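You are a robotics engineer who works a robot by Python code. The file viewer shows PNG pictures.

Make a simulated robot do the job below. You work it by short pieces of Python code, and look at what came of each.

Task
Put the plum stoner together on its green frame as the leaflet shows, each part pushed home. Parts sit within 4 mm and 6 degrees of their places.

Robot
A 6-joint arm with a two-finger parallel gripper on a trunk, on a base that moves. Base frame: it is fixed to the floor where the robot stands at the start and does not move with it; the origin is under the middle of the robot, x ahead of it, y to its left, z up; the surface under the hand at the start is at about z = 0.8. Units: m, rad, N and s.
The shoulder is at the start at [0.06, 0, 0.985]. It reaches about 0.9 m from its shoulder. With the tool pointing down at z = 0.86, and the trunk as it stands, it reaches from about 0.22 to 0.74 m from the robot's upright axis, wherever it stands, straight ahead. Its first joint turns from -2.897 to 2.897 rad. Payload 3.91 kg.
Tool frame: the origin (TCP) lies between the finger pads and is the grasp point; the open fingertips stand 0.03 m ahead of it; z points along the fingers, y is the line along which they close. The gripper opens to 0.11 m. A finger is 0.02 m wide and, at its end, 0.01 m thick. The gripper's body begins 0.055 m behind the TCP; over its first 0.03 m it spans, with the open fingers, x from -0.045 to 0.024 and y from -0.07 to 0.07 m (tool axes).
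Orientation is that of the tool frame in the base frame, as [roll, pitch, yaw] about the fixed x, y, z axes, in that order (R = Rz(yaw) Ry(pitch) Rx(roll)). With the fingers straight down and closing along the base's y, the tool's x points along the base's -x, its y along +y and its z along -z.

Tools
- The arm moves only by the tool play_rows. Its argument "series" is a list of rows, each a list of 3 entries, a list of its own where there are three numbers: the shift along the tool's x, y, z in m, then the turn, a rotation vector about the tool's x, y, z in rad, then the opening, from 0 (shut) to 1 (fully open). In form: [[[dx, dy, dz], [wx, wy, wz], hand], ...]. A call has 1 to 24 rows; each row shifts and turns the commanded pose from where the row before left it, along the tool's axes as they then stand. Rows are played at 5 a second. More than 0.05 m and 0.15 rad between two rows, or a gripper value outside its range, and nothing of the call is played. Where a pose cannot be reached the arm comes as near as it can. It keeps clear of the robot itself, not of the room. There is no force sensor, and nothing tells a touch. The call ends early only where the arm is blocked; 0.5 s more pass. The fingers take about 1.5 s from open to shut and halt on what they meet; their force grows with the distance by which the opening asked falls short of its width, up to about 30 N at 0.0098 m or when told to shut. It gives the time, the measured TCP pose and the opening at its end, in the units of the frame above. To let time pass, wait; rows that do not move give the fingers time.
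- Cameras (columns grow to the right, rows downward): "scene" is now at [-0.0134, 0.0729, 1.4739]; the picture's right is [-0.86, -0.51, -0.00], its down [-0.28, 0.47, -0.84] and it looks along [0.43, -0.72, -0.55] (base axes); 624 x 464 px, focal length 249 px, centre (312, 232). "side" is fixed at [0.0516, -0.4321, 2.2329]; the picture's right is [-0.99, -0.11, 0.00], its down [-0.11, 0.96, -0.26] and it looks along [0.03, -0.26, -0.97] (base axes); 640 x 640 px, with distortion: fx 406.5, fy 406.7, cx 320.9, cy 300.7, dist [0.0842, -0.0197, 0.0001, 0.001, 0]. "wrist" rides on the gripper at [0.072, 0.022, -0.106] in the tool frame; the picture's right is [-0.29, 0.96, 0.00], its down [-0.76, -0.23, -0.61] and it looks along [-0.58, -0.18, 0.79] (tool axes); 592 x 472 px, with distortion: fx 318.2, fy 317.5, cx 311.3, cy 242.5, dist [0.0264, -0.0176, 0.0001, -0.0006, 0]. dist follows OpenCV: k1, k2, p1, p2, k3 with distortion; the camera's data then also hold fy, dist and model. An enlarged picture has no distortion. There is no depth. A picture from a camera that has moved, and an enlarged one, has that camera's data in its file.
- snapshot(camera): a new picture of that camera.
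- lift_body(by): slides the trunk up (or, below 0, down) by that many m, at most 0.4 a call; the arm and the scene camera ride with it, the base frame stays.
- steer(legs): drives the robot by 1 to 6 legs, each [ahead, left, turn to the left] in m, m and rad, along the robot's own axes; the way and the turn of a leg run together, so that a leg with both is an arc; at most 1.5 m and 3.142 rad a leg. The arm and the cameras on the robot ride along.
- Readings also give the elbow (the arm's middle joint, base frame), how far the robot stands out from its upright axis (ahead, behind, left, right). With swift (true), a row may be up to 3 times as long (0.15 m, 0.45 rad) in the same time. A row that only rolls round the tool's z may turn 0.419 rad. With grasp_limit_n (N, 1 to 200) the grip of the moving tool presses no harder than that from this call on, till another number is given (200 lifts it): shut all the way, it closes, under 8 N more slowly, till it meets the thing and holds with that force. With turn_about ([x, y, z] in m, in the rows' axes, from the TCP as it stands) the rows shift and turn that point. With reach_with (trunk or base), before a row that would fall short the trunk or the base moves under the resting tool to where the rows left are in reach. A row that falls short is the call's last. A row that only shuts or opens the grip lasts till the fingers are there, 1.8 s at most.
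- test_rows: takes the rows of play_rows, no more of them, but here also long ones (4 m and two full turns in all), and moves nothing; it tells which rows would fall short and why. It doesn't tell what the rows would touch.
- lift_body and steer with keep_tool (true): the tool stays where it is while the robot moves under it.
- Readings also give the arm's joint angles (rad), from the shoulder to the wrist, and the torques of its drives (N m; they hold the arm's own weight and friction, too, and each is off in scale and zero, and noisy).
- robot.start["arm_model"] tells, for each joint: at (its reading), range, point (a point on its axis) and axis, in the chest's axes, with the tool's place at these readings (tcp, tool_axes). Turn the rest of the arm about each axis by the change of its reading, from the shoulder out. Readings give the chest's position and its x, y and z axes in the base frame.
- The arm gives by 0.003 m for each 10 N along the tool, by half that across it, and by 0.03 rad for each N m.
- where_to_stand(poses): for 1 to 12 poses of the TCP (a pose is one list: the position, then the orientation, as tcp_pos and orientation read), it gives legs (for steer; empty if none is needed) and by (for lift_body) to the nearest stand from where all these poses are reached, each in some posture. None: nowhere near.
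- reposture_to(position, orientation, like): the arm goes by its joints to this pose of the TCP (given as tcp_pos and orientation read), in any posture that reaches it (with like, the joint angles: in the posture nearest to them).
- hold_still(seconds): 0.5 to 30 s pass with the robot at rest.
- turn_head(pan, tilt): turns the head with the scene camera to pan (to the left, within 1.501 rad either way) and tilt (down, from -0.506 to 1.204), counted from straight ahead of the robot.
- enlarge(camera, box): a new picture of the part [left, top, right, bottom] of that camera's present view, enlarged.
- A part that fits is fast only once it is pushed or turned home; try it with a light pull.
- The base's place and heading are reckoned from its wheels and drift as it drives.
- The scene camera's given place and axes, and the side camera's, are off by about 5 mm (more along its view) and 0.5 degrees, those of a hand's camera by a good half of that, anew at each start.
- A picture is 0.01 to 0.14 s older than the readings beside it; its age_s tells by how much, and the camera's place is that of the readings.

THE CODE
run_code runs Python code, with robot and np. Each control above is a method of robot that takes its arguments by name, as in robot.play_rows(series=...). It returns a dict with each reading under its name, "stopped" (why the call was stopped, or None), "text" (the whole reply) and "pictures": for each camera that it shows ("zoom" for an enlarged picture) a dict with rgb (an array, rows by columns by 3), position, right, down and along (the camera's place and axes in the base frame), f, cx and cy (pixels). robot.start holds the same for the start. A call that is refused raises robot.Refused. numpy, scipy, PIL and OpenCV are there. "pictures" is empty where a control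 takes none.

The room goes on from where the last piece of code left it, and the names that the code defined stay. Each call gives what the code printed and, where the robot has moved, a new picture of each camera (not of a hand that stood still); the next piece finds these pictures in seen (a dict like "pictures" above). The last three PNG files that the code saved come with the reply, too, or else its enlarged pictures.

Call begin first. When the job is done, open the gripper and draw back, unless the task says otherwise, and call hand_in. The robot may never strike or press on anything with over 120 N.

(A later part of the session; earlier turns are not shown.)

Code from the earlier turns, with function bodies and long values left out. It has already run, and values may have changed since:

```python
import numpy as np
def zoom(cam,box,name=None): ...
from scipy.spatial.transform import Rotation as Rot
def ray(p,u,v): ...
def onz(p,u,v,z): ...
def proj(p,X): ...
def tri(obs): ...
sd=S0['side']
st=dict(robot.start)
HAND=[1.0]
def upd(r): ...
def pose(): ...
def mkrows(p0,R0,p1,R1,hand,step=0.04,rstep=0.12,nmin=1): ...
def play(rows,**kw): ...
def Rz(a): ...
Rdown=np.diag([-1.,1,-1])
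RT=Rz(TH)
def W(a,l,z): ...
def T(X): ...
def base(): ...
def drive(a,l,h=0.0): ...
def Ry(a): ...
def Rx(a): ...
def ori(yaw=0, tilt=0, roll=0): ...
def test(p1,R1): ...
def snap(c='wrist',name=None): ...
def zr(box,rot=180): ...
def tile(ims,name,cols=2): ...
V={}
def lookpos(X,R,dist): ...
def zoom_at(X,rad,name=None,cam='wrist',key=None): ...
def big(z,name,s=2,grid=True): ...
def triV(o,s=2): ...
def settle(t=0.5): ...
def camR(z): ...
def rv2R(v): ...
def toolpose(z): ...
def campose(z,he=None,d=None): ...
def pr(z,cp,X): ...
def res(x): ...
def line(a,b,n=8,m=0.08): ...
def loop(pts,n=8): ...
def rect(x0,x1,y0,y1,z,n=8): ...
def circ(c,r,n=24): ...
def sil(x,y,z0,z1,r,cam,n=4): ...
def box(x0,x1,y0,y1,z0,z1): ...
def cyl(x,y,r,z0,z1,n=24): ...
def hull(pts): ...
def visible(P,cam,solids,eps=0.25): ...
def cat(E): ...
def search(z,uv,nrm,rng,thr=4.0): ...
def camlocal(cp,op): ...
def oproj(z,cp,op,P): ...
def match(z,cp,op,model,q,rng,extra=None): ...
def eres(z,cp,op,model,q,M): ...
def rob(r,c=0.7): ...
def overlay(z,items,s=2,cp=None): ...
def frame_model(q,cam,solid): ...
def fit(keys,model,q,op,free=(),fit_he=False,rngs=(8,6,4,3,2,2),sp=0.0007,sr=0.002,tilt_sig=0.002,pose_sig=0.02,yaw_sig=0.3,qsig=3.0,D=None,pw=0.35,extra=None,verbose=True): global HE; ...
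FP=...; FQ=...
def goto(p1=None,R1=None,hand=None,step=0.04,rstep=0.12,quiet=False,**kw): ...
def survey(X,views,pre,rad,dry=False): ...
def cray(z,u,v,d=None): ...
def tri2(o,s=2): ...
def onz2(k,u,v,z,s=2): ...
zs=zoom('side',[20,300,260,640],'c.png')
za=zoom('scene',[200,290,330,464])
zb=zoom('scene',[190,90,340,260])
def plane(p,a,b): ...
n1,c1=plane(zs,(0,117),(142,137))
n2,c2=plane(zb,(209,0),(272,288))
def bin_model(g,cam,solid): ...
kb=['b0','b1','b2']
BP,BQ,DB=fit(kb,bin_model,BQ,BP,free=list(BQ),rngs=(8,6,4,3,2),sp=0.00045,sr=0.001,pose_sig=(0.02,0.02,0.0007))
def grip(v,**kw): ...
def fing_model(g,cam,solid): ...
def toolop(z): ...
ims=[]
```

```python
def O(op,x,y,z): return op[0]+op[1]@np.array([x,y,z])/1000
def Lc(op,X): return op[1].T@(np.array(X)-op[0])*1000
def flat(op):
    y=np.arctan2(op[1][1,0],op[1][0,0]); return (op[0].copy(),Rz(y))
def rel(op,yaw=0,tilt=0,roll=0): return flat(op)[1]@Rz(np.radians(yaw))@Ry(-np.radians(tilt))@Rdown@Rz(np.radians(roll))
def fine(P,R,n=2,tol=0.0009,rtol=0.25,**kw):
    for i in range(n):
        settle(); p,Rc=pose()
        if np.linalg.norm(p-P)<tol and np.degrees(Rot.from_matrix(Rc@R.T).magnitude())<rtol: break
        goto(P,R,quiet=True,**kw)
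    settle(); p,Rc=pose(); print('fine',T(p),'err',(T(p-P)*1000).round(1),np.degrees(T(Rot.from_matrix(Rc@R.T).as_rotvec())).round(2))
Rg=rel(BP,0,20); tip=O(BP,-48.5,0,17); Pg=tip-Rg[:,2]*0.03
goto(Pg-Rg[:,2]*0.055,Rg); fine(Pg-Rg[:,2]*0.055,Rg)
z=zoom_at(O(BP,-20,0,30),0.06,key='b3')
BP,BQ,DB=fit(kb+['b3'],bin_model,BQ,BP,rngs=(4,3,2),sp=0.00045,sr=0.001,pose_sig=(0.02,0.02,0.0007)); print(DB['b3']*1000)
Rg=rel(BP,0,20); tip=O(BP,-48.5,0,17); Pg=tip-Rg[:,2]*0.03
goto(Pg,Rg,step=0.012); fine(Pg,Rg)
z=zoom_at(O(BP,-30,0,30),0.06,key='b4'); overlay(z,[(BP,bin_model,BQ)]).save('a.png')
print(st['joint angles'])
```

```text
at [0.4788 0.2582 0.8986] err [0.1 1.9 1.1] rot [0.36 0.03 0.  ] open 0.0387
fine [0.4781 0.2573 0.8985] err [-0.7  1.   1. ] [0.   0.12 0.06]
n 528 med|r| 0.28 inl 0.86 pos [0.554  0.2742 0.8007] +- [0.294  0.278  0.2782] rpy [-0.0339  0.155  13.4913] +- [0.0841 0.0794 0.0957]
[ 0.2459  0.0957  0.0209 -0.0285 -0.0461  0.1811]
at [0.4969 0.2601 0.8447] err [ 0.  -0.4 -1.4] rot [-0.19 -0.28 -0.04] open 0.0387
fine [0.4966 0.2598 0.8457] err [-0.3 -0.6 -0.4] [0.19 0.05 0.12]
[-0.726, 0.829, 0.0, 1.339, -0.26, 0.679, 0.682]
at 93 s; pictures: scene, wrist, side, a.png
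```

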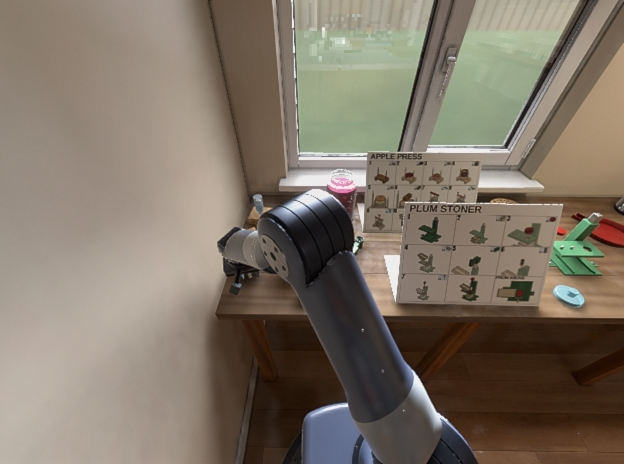

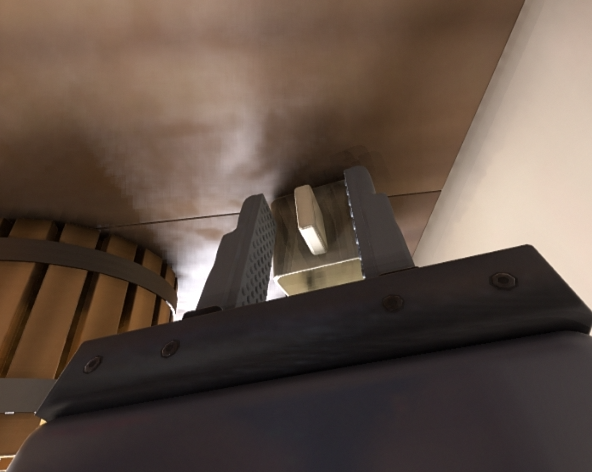

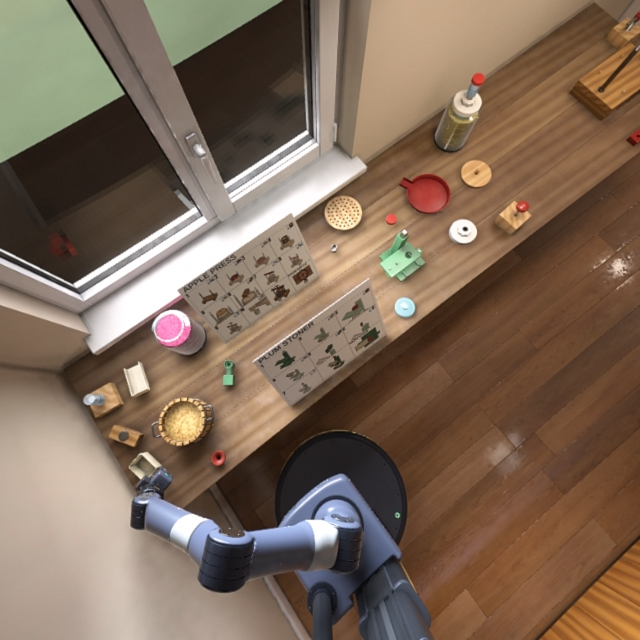

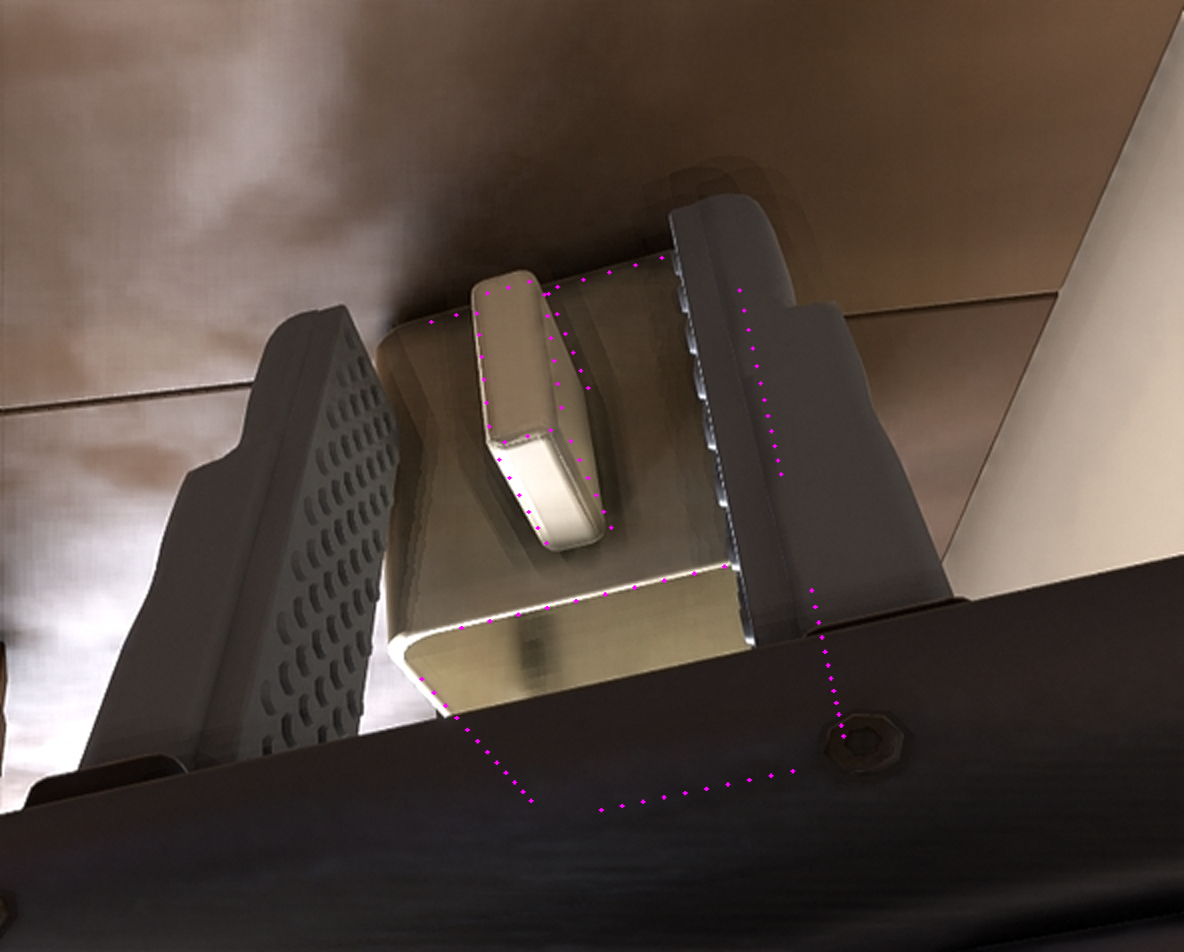

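```python
grip(0.0); settle()
def inhand(op):
    p,R=pose(); return (R.T@(op[0]-p),R.T@op[1])
def held(ih,tpose=None):
    p,R=tpose or pose(); return (p+R@ih[0],R@ih[1])
def toolfor(ih,op):
    R=op[1]@ih[1].T; return op[0]-R@ih[0],R
IH=inhand(flat(BP)); print(IH[0]*1000)
z=zoom_at(O(BP,-30,0,30),0.06,key='b5'); a=overlay(z,[(BP,bin_model,BQ)],s=1.3)
p,R=pose(); goto(p+[0,0,0.06],R,step=0.02); settle()
z=zoom_at(O(held(IH),-30,0,30),0.06,key='b6'); b=overlay(z,[(held(IH,toolop(z)),bin_model,BQ)],s=1.3)
tile([a,b],'a.png')
```

```text
opening 0.0072
[-39.5114   0.6226  62.4309]
at [0.4976 0.2596 0.906 ] err [ 0.3 -0.1  0.1] rot [-0.13  0.09 -0.04] open 0.0072
at 96 s; pictures: scene, wrist, side, a.png
```

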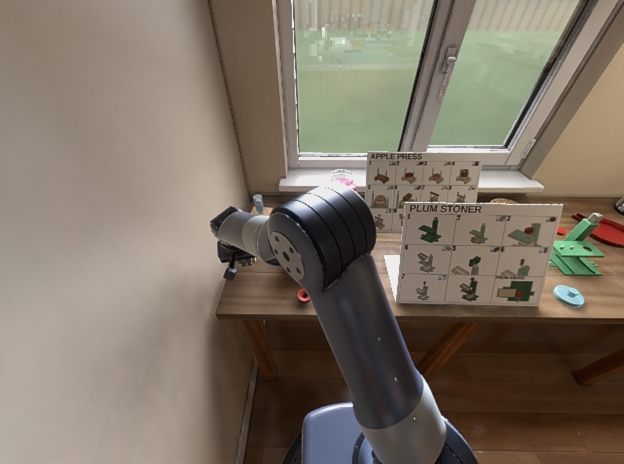

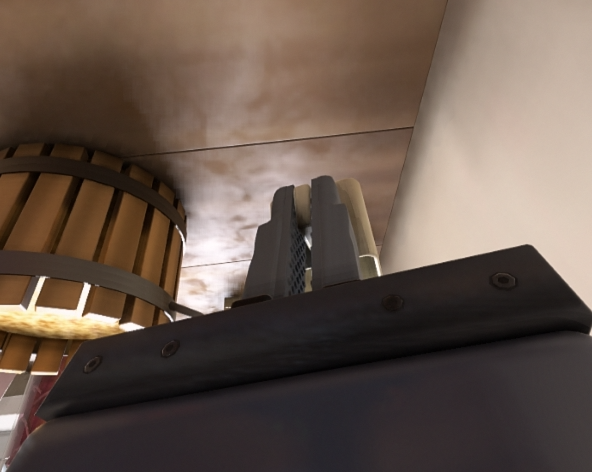

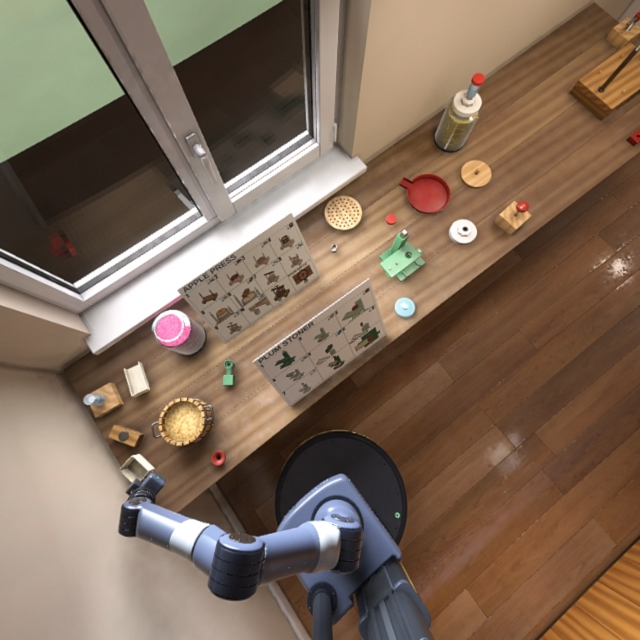

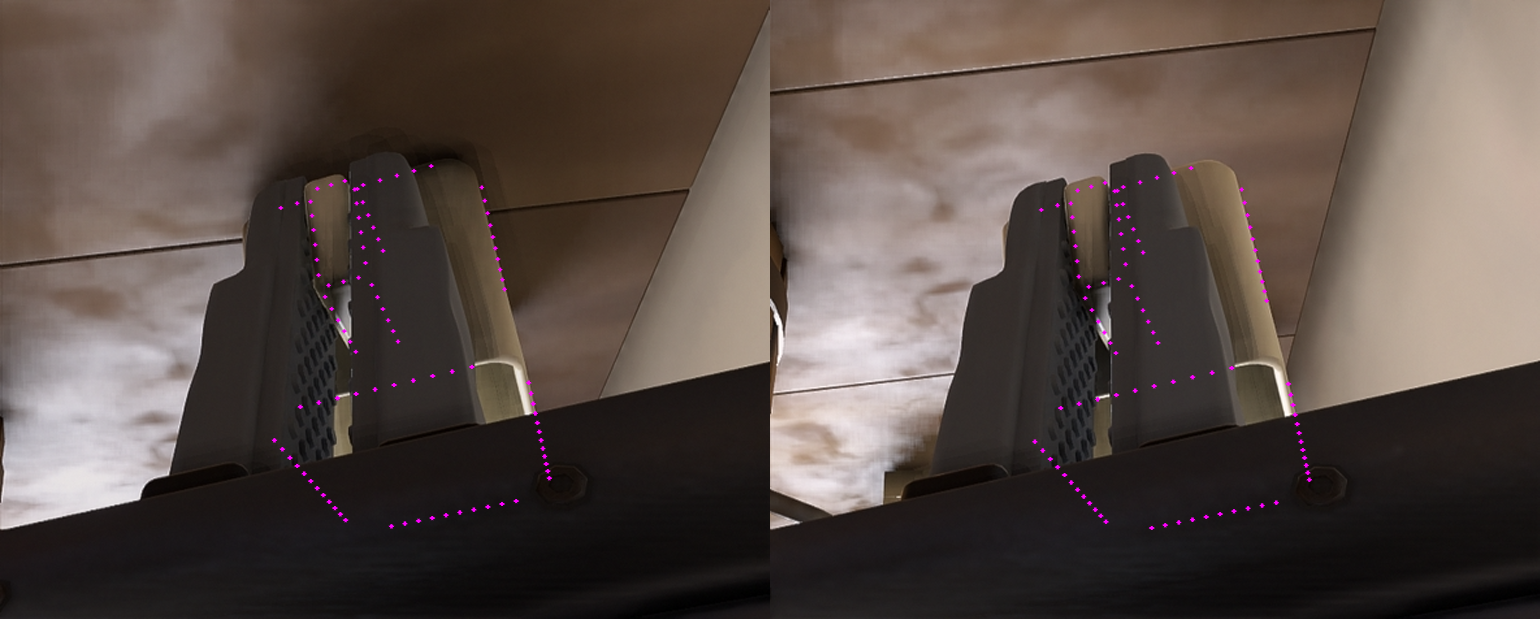

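```python
IH=(IH[0]*[1,0,1],(Ry(-np.radians(20))@Rdown).T)
goto(W(0.45,0.2,1.03),ori(10,20)); goto(W(0.40,-0.05,1.19),ori(0,20))
def drive(a,l,h=0.0):
    b=base(); d=Rz(-b[2])@np.array([a-b[0],l-b[1],0])
    legs=[[float(d[0]),float(d[1]),0]]
    r=upd(robot.steer(legs=legs)); print('base',base(),'tcp',T(st['tcp_pos'])); return r
drive(0.0,-0.83)
FQ['tb']=74.0
F1=W(0.58,-0.81,0.87)
R=ori(0,10); goto(lookpos(F1,R,0.36)+W(0.02,0,0),R); settle()
z=zoom_at(F1,0.13,key='k0'); overlay(z,[(FP,frame_model,FQ)]).save('a.png')
```

```text
at [0.4498 0.199  1.0292] err [-0.2 -1.  -0.8] rot [ 0.43 -0.09  0.37] open 0.0072
at [ 0.4006 -0.0479  1.1915] err [0.6 2.1 1.5] rot [-0.25  0.12 -0.3 ] open 0.0072
base [ 0.0041 -0.8269  0.016 ] tcp [ 0.4073 -0.7733  1.1914]
at [ 0.5197 -0.8081  1.0973] err [-2.8 -0.6  1.3] rot [ 0.09 -0.14  0.04] open 0.0072
at 106 s; pictures: scene, wrist, side, a.png
```

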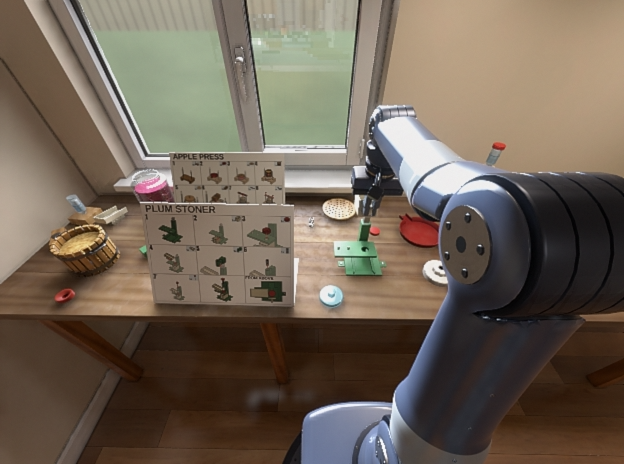

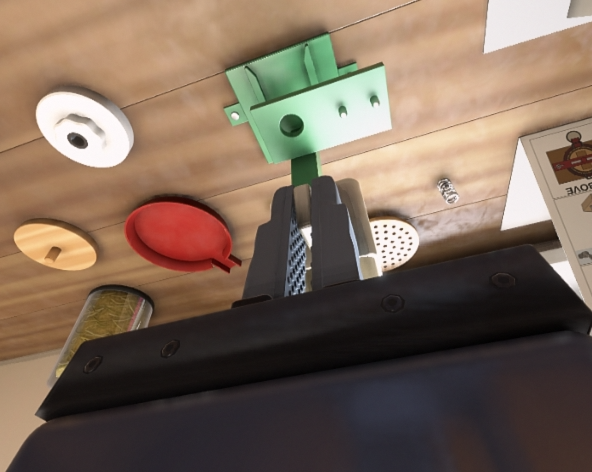

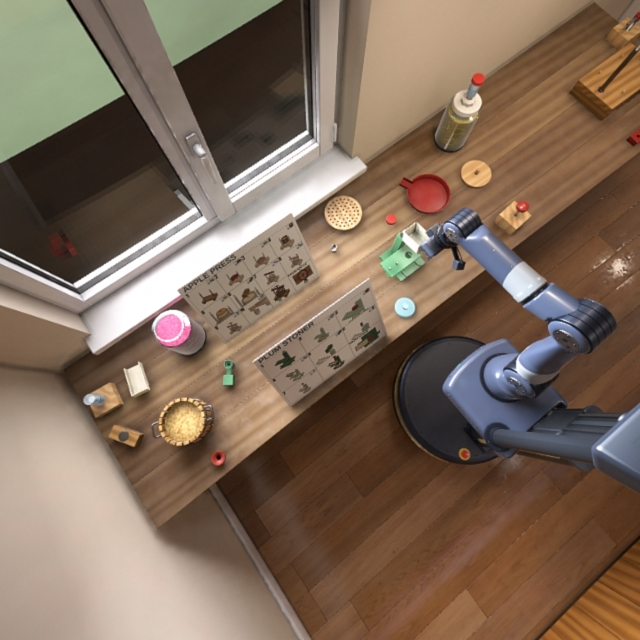

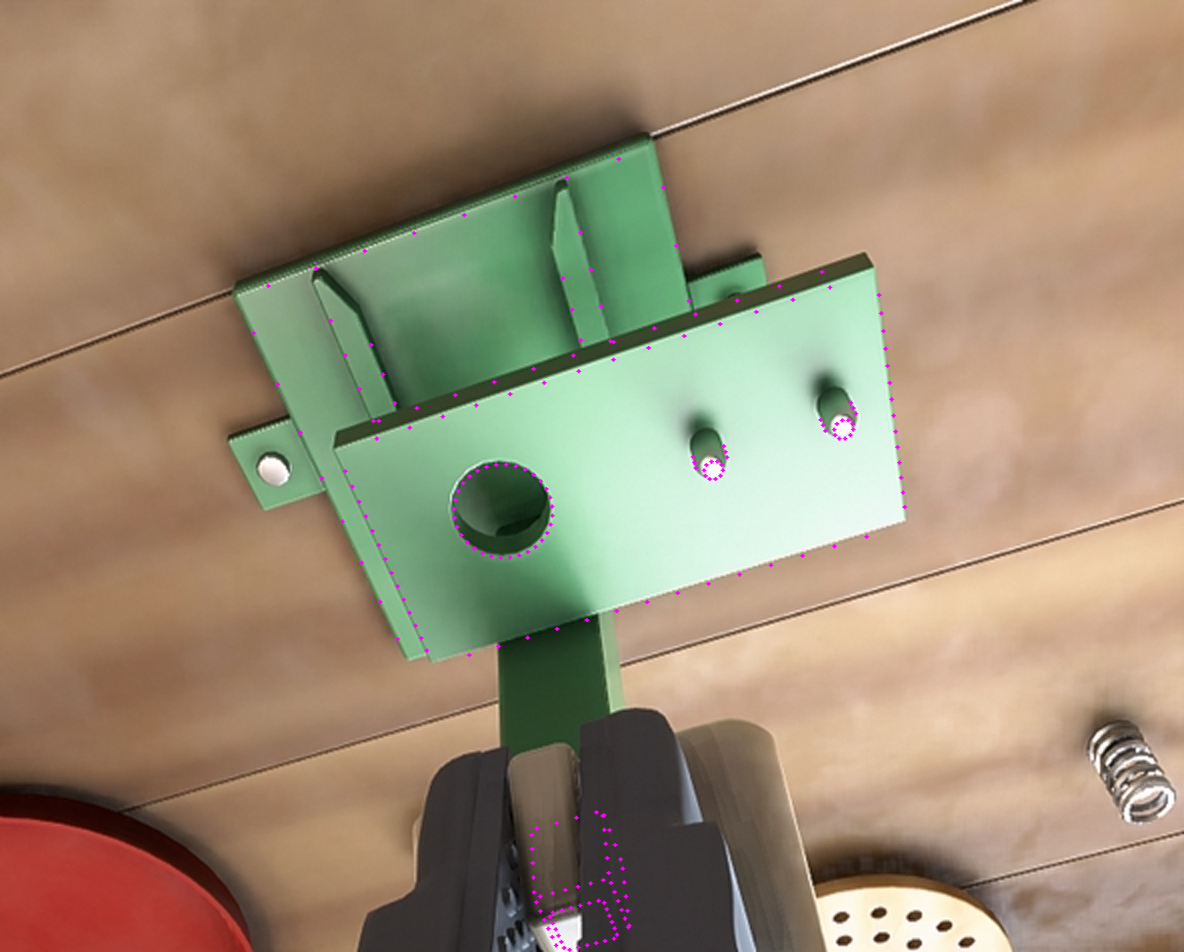

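```python
def grip_solids(o):
    So=[box(-46,25,-72,72,-100,-54)]
    for s in(-1,1):
        y=s*o/2
        So+=[box(-11.5,11.5,min(y,y+s*12),max(y,y+s*12),-55,31),box(-11.5,11.5,min(y,y+s*21),max(y,y+s*21),-55,12)]
    return So
_zoom_at=zoom_at
HELD=[None]
def zoom_at(X,rad,name=None,cam='wrist',key=None):
    z=_zoom_at(X,rad,name,cam,key); z['o']=st['opening']*1000
    if cam=='wrist':
        z['occ']=[(toolop(z),grip_solids(z['o']))]
        if HELD[0]: 
            ih,m,q=HELD[0]; z['hocc']=[(held(ih,toolop(z)),m(q,np.array([0,0,1000.]),True)[1])]
    return z
_match=match
def match(z,cp,op,model,q,rng,extra=None):
    ex=list(extra or [])+z.get('occ',[])
    if not(HELD[0] and model is HELD[0][1]): ex+=z.get('hocc',[])
    return _match(z,cp,op,model,q,rng,ex)
HELD[0]=(IH,bin_model,BQ)
z=zoom_at(F1,0.13,key='k0')
R=ori(-15,20); goto(lookpos(F1,R,0.33)+W(0.02,0,0.01),R); settle(); zoom_at(F1,0.13,key='k1')
R=ori(10,25); goto(lookpos(F1,R,0.32)+W(0.0,0,0.02),R); settle(); zoom_at(F1,0.13,key='k2')
def fitF(keys,FP,rngs=(8,5,3,2,2),extra=None,**kw):
    FP,_,D=fit(keys,frame_model,FQ,flat(FP),rngs=rngs,sp=0.00045,sr=0.001,tilt_sig=0.001,pose_sig=(0.02,0.02,0.0005),yaw_sig=0.02,extra=extra,**kw); return flat(FP),D
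FP,D=fitF(['k0','k1','k2'],FP)
tile([overlay(V[k],[(FP,frame_model,FQ)],s=1.3,cp=campose(V[k],None,D[k])) for k in('k1','k2')],'a.png')
print(T(onz(sd,405,307,0.805)))
```

```text
at [ 0.5078 -0.7826  1.0641] err [ 1.6  1.8 -1.3] rot [-0.17  0.11  0.29] open 0.0072
at [ 0.4749 -0.8295  1.0582] err [-0.5 -0.8 -0.7] rot [-0.23 -0.37 -0.37] open 0.0072
n 492 med|r| 0.17 inl 0.93 pos [ 0.5798 -0.8327  0.8761] +- [0.3197 0.325  0.3216] rpy [ 0.0168 -0.0058  0.1243] +- [0.0542 0.0541 0.1184]
[ 0.4414 -0.7259  0.805 ]
at 109 s; pictures: scene, wrist, side, a.png
```

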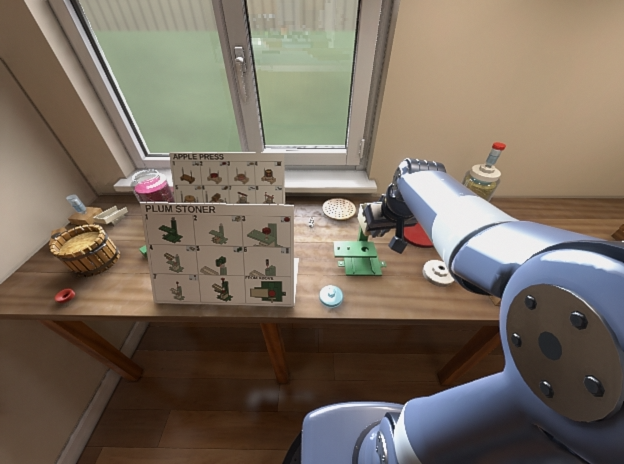

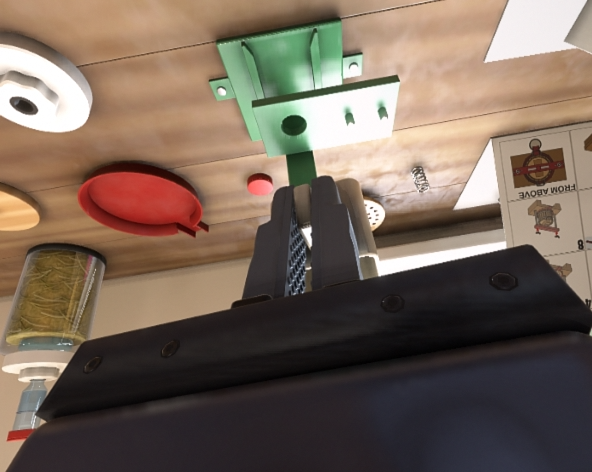

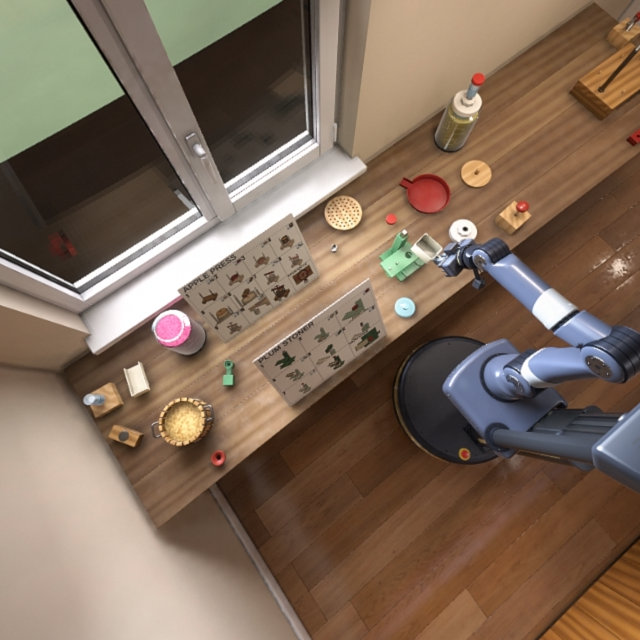

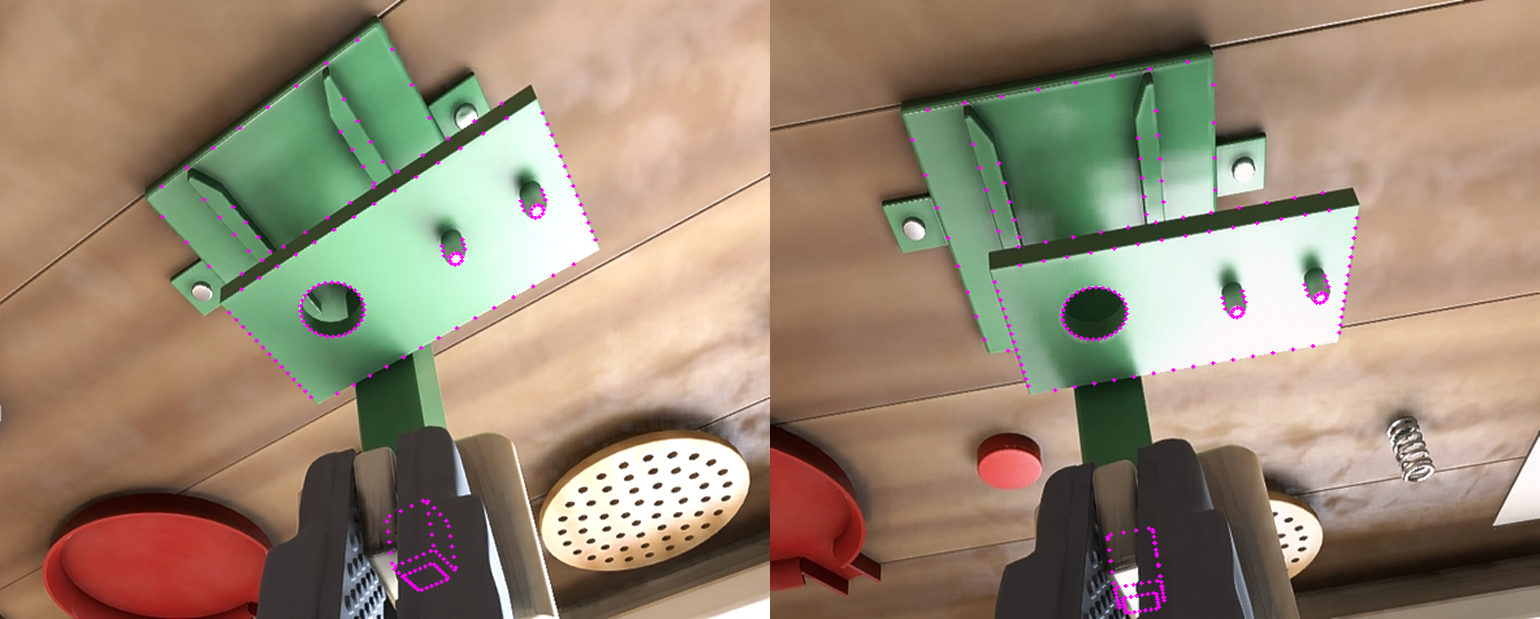

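```python
def onF(x,y,z,yaw=0): return (O(FP,x,y,z),FP[1]@Rz(np.radians(yaw)))
def where(ih=None):
    h=held(ih or IH); print('part in frame',Lc(FP,h[0]).round(2),Rot.from_matrix(FP[1].T@h[1]).as_euler('xyz',degrees=True).round(2))
P,R=toolfor(IH,onF(-105,0,60)); goto(P,R)
P,R=toolfor(IH,onF(-95,0,-64.5)); goto(P+[0,0,0.02],R,step=0.03); goto(P,R,step=0.01); fine(P,R); where()
print(st['joint angles'])
z=zoom_at(O(FP,-60,0,-45),0.075,key='k3'); overlay(z,[(FP,frame_model,FQ),(held(IH,toolop(z)),bin_model,BQ)]).save('a.png')
def zs_at(X,rad,name,cam='scene',s=1.5):
    z=_zoom_at(X,rad,None,cam); big(z,name,s); return z
zs_at(O(FP,-40,0,-30),0.14,'b.png');
```

```text
at [ 0.4173 -0.8352  0.9826] err [ 1.  -2.2  1.3] rot [0.19 0.23 0.31] open 0.0072
at [ 0.4258 -0.8318  0.875 ] err [-0.6  1.3 -1.8] rot [ 0.14 -0.11 -0.22] open 0.0072
at [ 0.4241 -0.8318  0.8566] err [-2.3  1.3 -0.2] rot [ 0.14 -0.11 -0.22] open 0.0072
fine [ 0.4258 -0.8336  0.8572] err [-0.6 -0.6  0.4] [-0.3  -0.34  0.19]
part in frame [-95.28  -0.61 -63.73] [-0.3  -0.34  0.19]
[0.038, 0.393, 0.0, 2.087, 0.017, 0.307, -0.042]
at 116 s; pictures: scene, wrist, side, a.png, b.png
```

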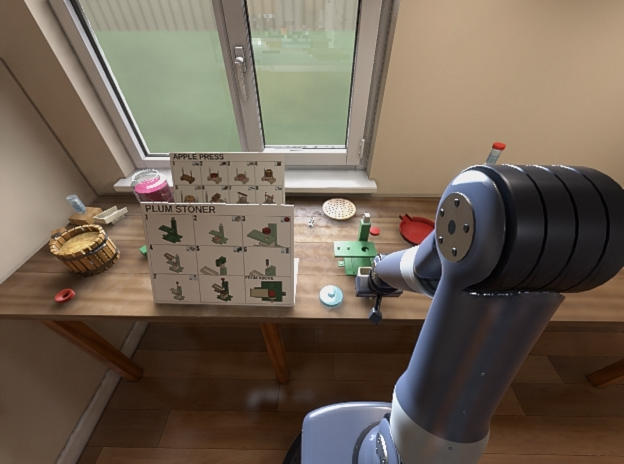

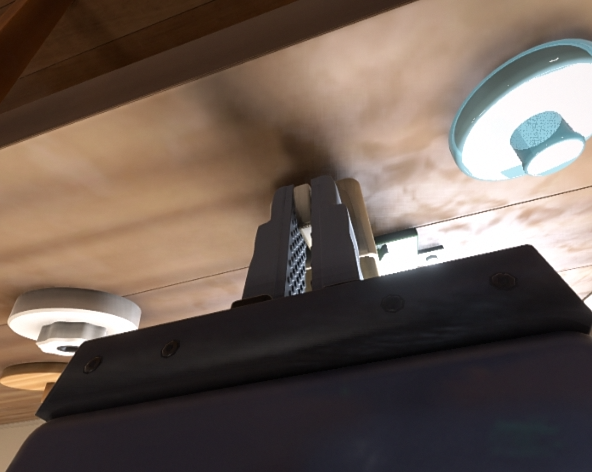

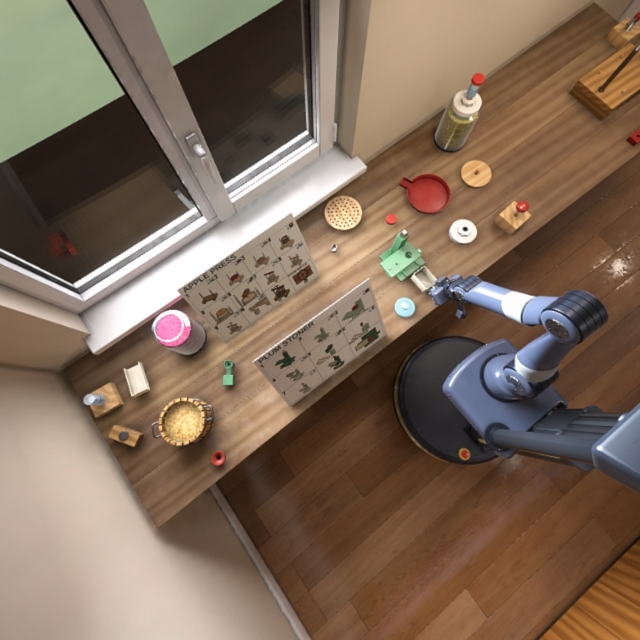

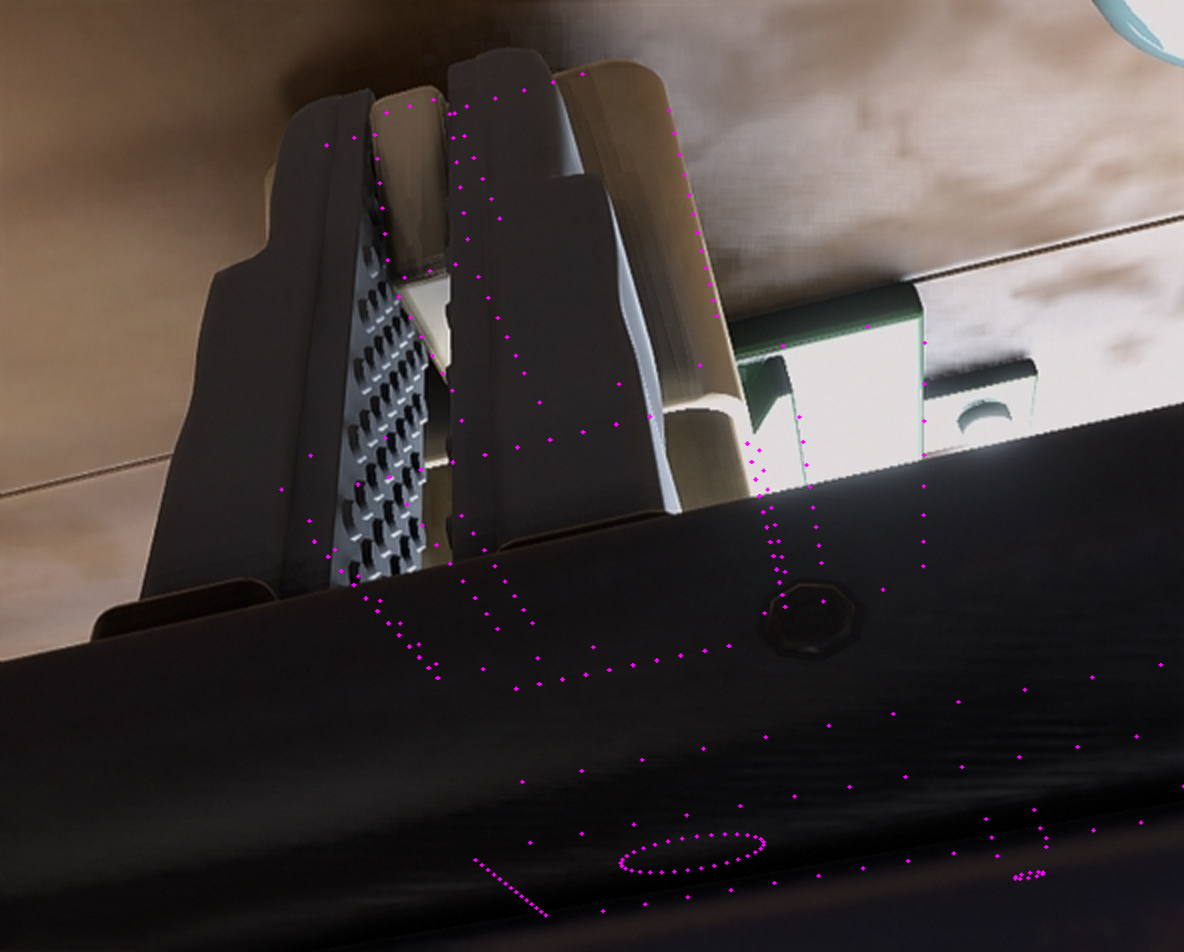

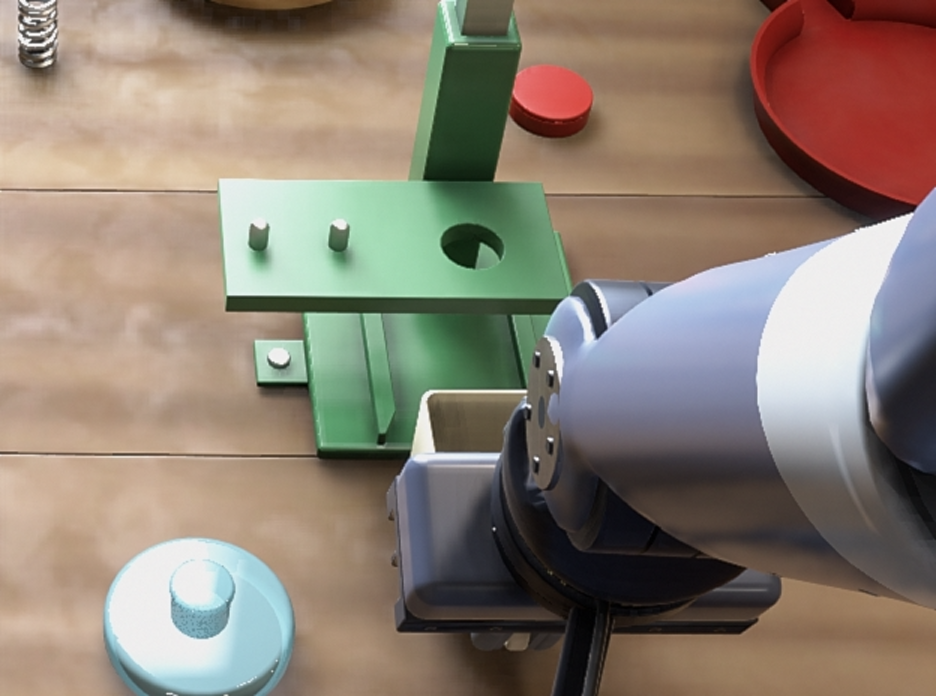

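```python
def shift(dx,dy,dz,step=0.005,op=None,show=True,rot=None,**kw):
    op=op or FP; p,R=pose(); d=op[1]@np.array([dx,dy,dz])/1000
    R1=R if rot is None else rv2R(op[1]@np.radians(rot))@R
    r=play(mkrows(p,R,p+d,R1,HAND[0],step),**kw)
    if show: where(); print('   tq',st['joint torques'],'open',st['opening'])
    return r
shift(25,0.5,-1.5)
shift(25,0,0)
shift(20,0,0)
z=zoom_at(O(FP,-45,0,-45),0.075,key='k4'); overlay(z,[(FP,frame_model,FQ),(held(IH,toolop(z)),bin_model,BQ)]).save('a.png')
zs_at(O(FP,-20,0,-30),0.12,'b.png');
```

```text
part in frame [-70.48   1.51 -66.73] [-0.3  -0.34  0.19]
   tq [1.69, -11.11, 0.01, -3.78, -0.08, -0.45, 0.03] open 0.0072
part in frame [-46.15   1.29 -64.43] [-0.3  -0.34  0.19]
   tq [1.22, -12.47, -0.36, -3.9, -0.08, -0.55, -0.04] open 0.0072
part in frame [-25.87   2.26 -65.93] [-0.3  -0.34  0.08]
   tq [0.76, -12.92, -0.32, -3.67, 0.04, -0.4, -0.12] open 0.0072
at 120 s; pictures: scene, wrist, side, a.png, b.png
```

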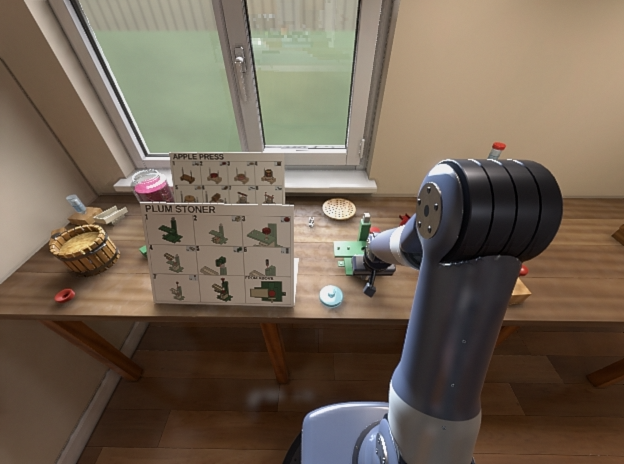

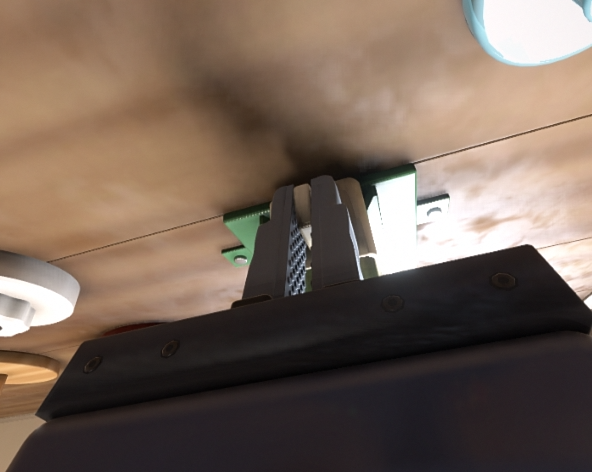

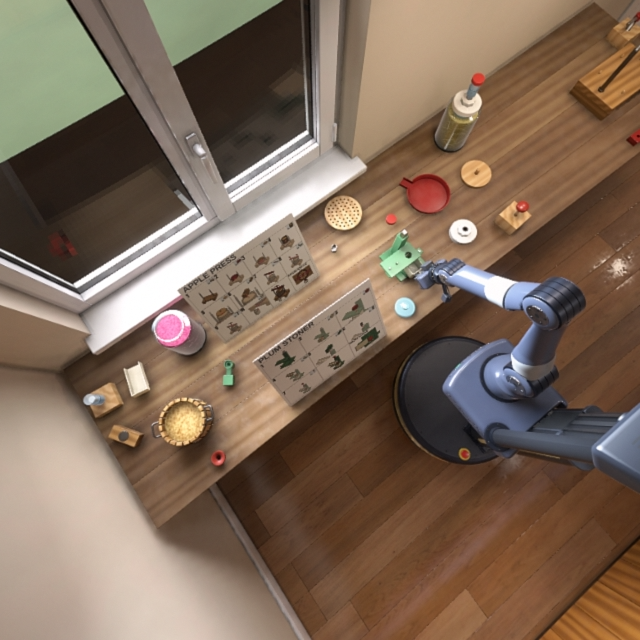

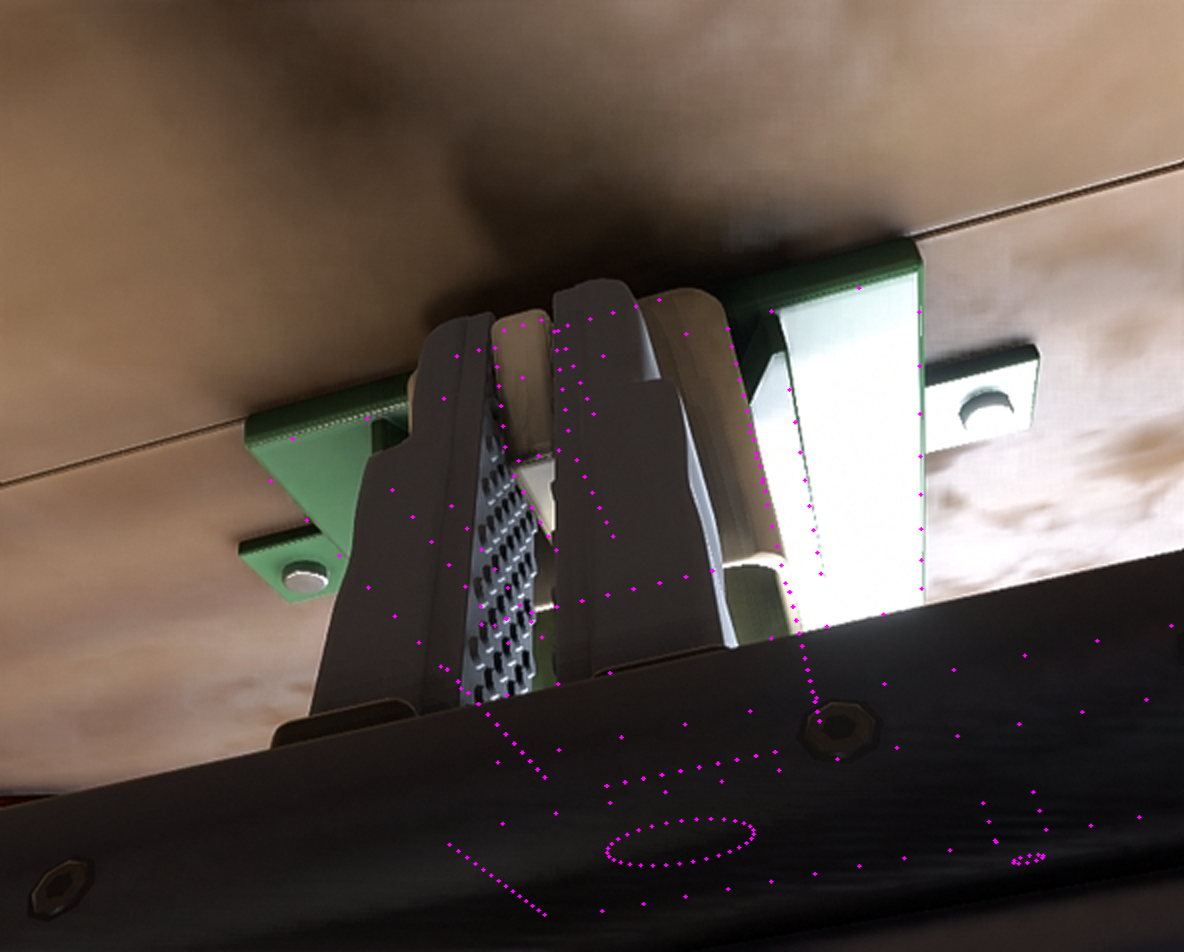

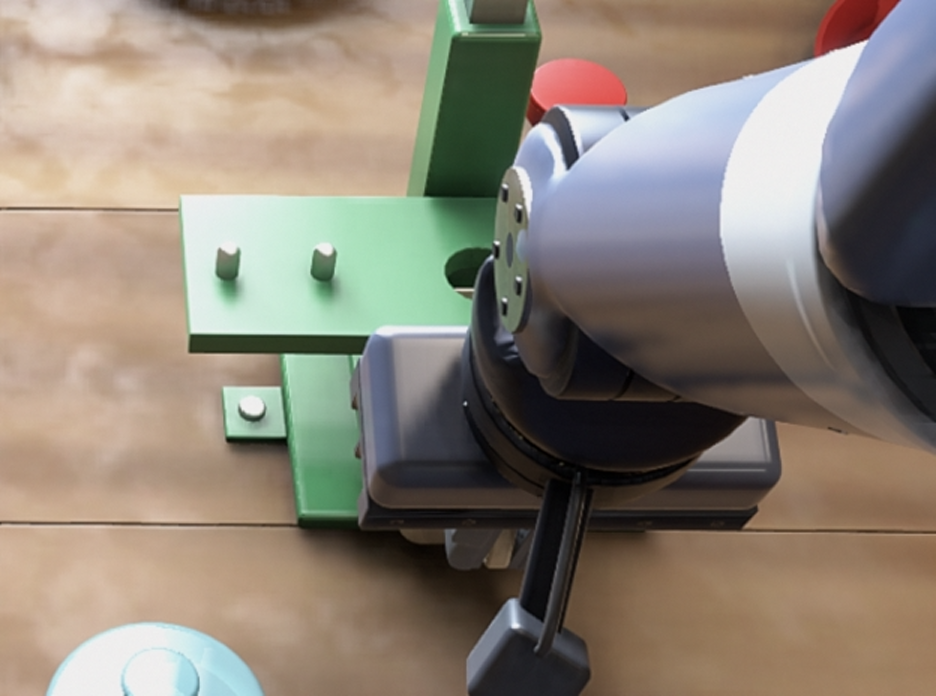

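```python
shift(16,-1.3,-1.0)
for i in range(6): shift(2.5,0,0)
```

```text
part in frame [-11.74   1.22 -66.35] [-0.19 -0.23  0.17]
   tq [0.61, -13.37, -0.52, -4.66, -0.11, -0.4, -0.04] open 0.0072
part in frame [ -8.19   0.55 -66.25] [-0.19 -0.23  0.17]
   tq [0.42, -13.47, 0.26, -3.95, -0.2, -0.46, 0.06] open 0.0072
part in frame [ -4.61  -0.28 -65.49] [-0.25 -0.28  0.21]
   tq [1.09, -13.65, 0.1, -4.08, -0.05, -0.43, -0.03] open 0.0072
part in frame [ -2.28   0.95 -66.69] [-0.25 -0.28  0.21]
   tq [1.67, -13.04, -0.14, -3.8, 0.01, -0.43, -0.01] open 0.0072
part in frame [ -0.55   0.13 -66.23] [-0.19 -0.05  0.12]
   tq [0.71, -13.29, 0.03, -4.34, 0.02, -0.47, -0.02] open 0.0072
part in frame [  2.44   0.24 -64.93] [-0.09 -0.34  0.33]
   tq [0.9, -13.18, -0.18, -4.26, -0.04, -0.4, 0.1] open 0.0072
part in frame [  2.47   0.03 -64.94] [-0.3   0.06  0.08]
   tq [0.38, -13.72, 0.13, -6.64, -0.1, -1.57, 0.0] open 0.0072
at 125 s; pictures: scene, wrist, side
```

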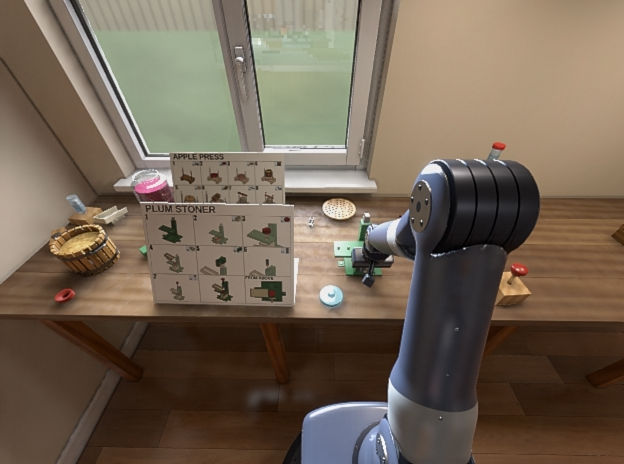

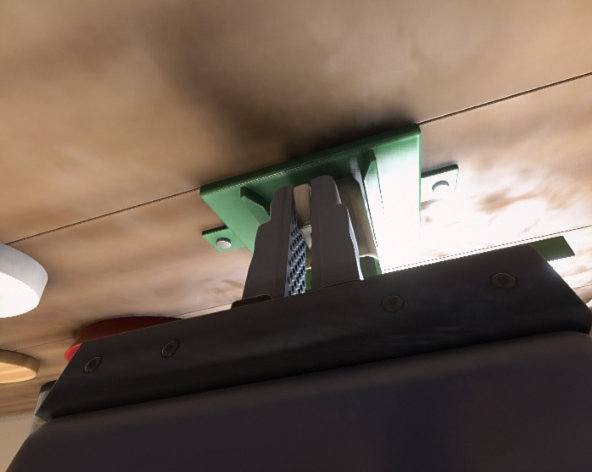

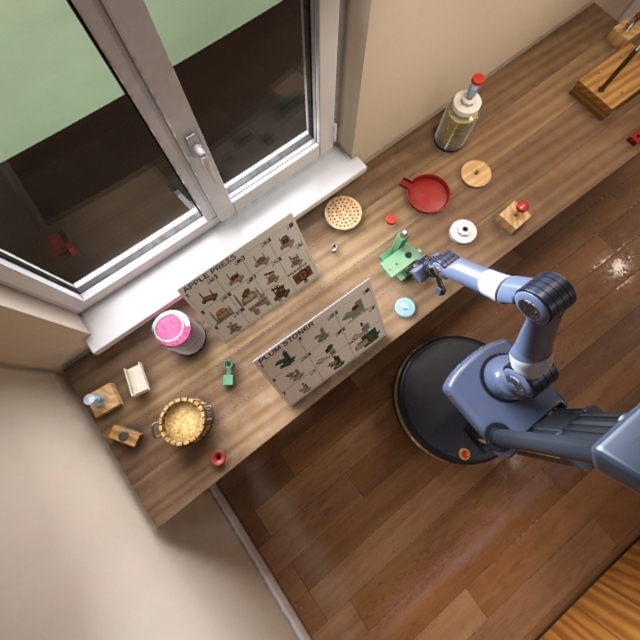

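```python
shift(-1.5,0,0)
for i in range(3): shift(0,0,-1.0)
shift(2,0,0); shift(1.5,0,0)
z=zoom_at(O(FP,-35,0,-45),0.075,key='k5'); overlay(z,[(FP,frame_model,FQ),(held(IH,toolop(z)),bin_model,BQ)]).save('a.png')
```

```text
part in frame [  2.68   0.58 -66.17] [-0.3  -0.11  0.13]
   tq [0.47, -14.5, -0.21, -5.21, -0.11, -0.82, -0.03] open 0.0072
part in frame [  2.6    0.65 -66.27] [-0.3  -0.11  0.13]
   tq [0.33, -13.68, -0.31, -5.51, -0.11, -1.07, 0.04] open 0.0072
part in frame [  3.11   1.96 -67.65] [-0.09 -0.23  0.27]
   tq [0.03, -12.69, -0.3, -4.61, -0.01, -0.51, -0.13] open 0.0072
part in frame [  3.11   1.94 -67.75] [ 0.02 -0.23  0.31]
   tq [1.56, -12.23, -0.17, -4.32, -0.31, -0.81, -0.03] open 0.0072
part in frame [  3.18   1.53 -67.75] [-0.19 -0.23  0.  ]
   tq [0.36, -10.93, -0.42, -5.88, 0.14, -1.38, -0.08] open 0.0072
part in frame [  3.28   1.71 -67.61] [-0.14 -0.17  0.13]
   tq [2.04, -12.28, -0.13, -7.99, -0.16, -2.12, -0.03] open 0.0072
at 127 s; pictures: scene, wrist, side, a.png
```

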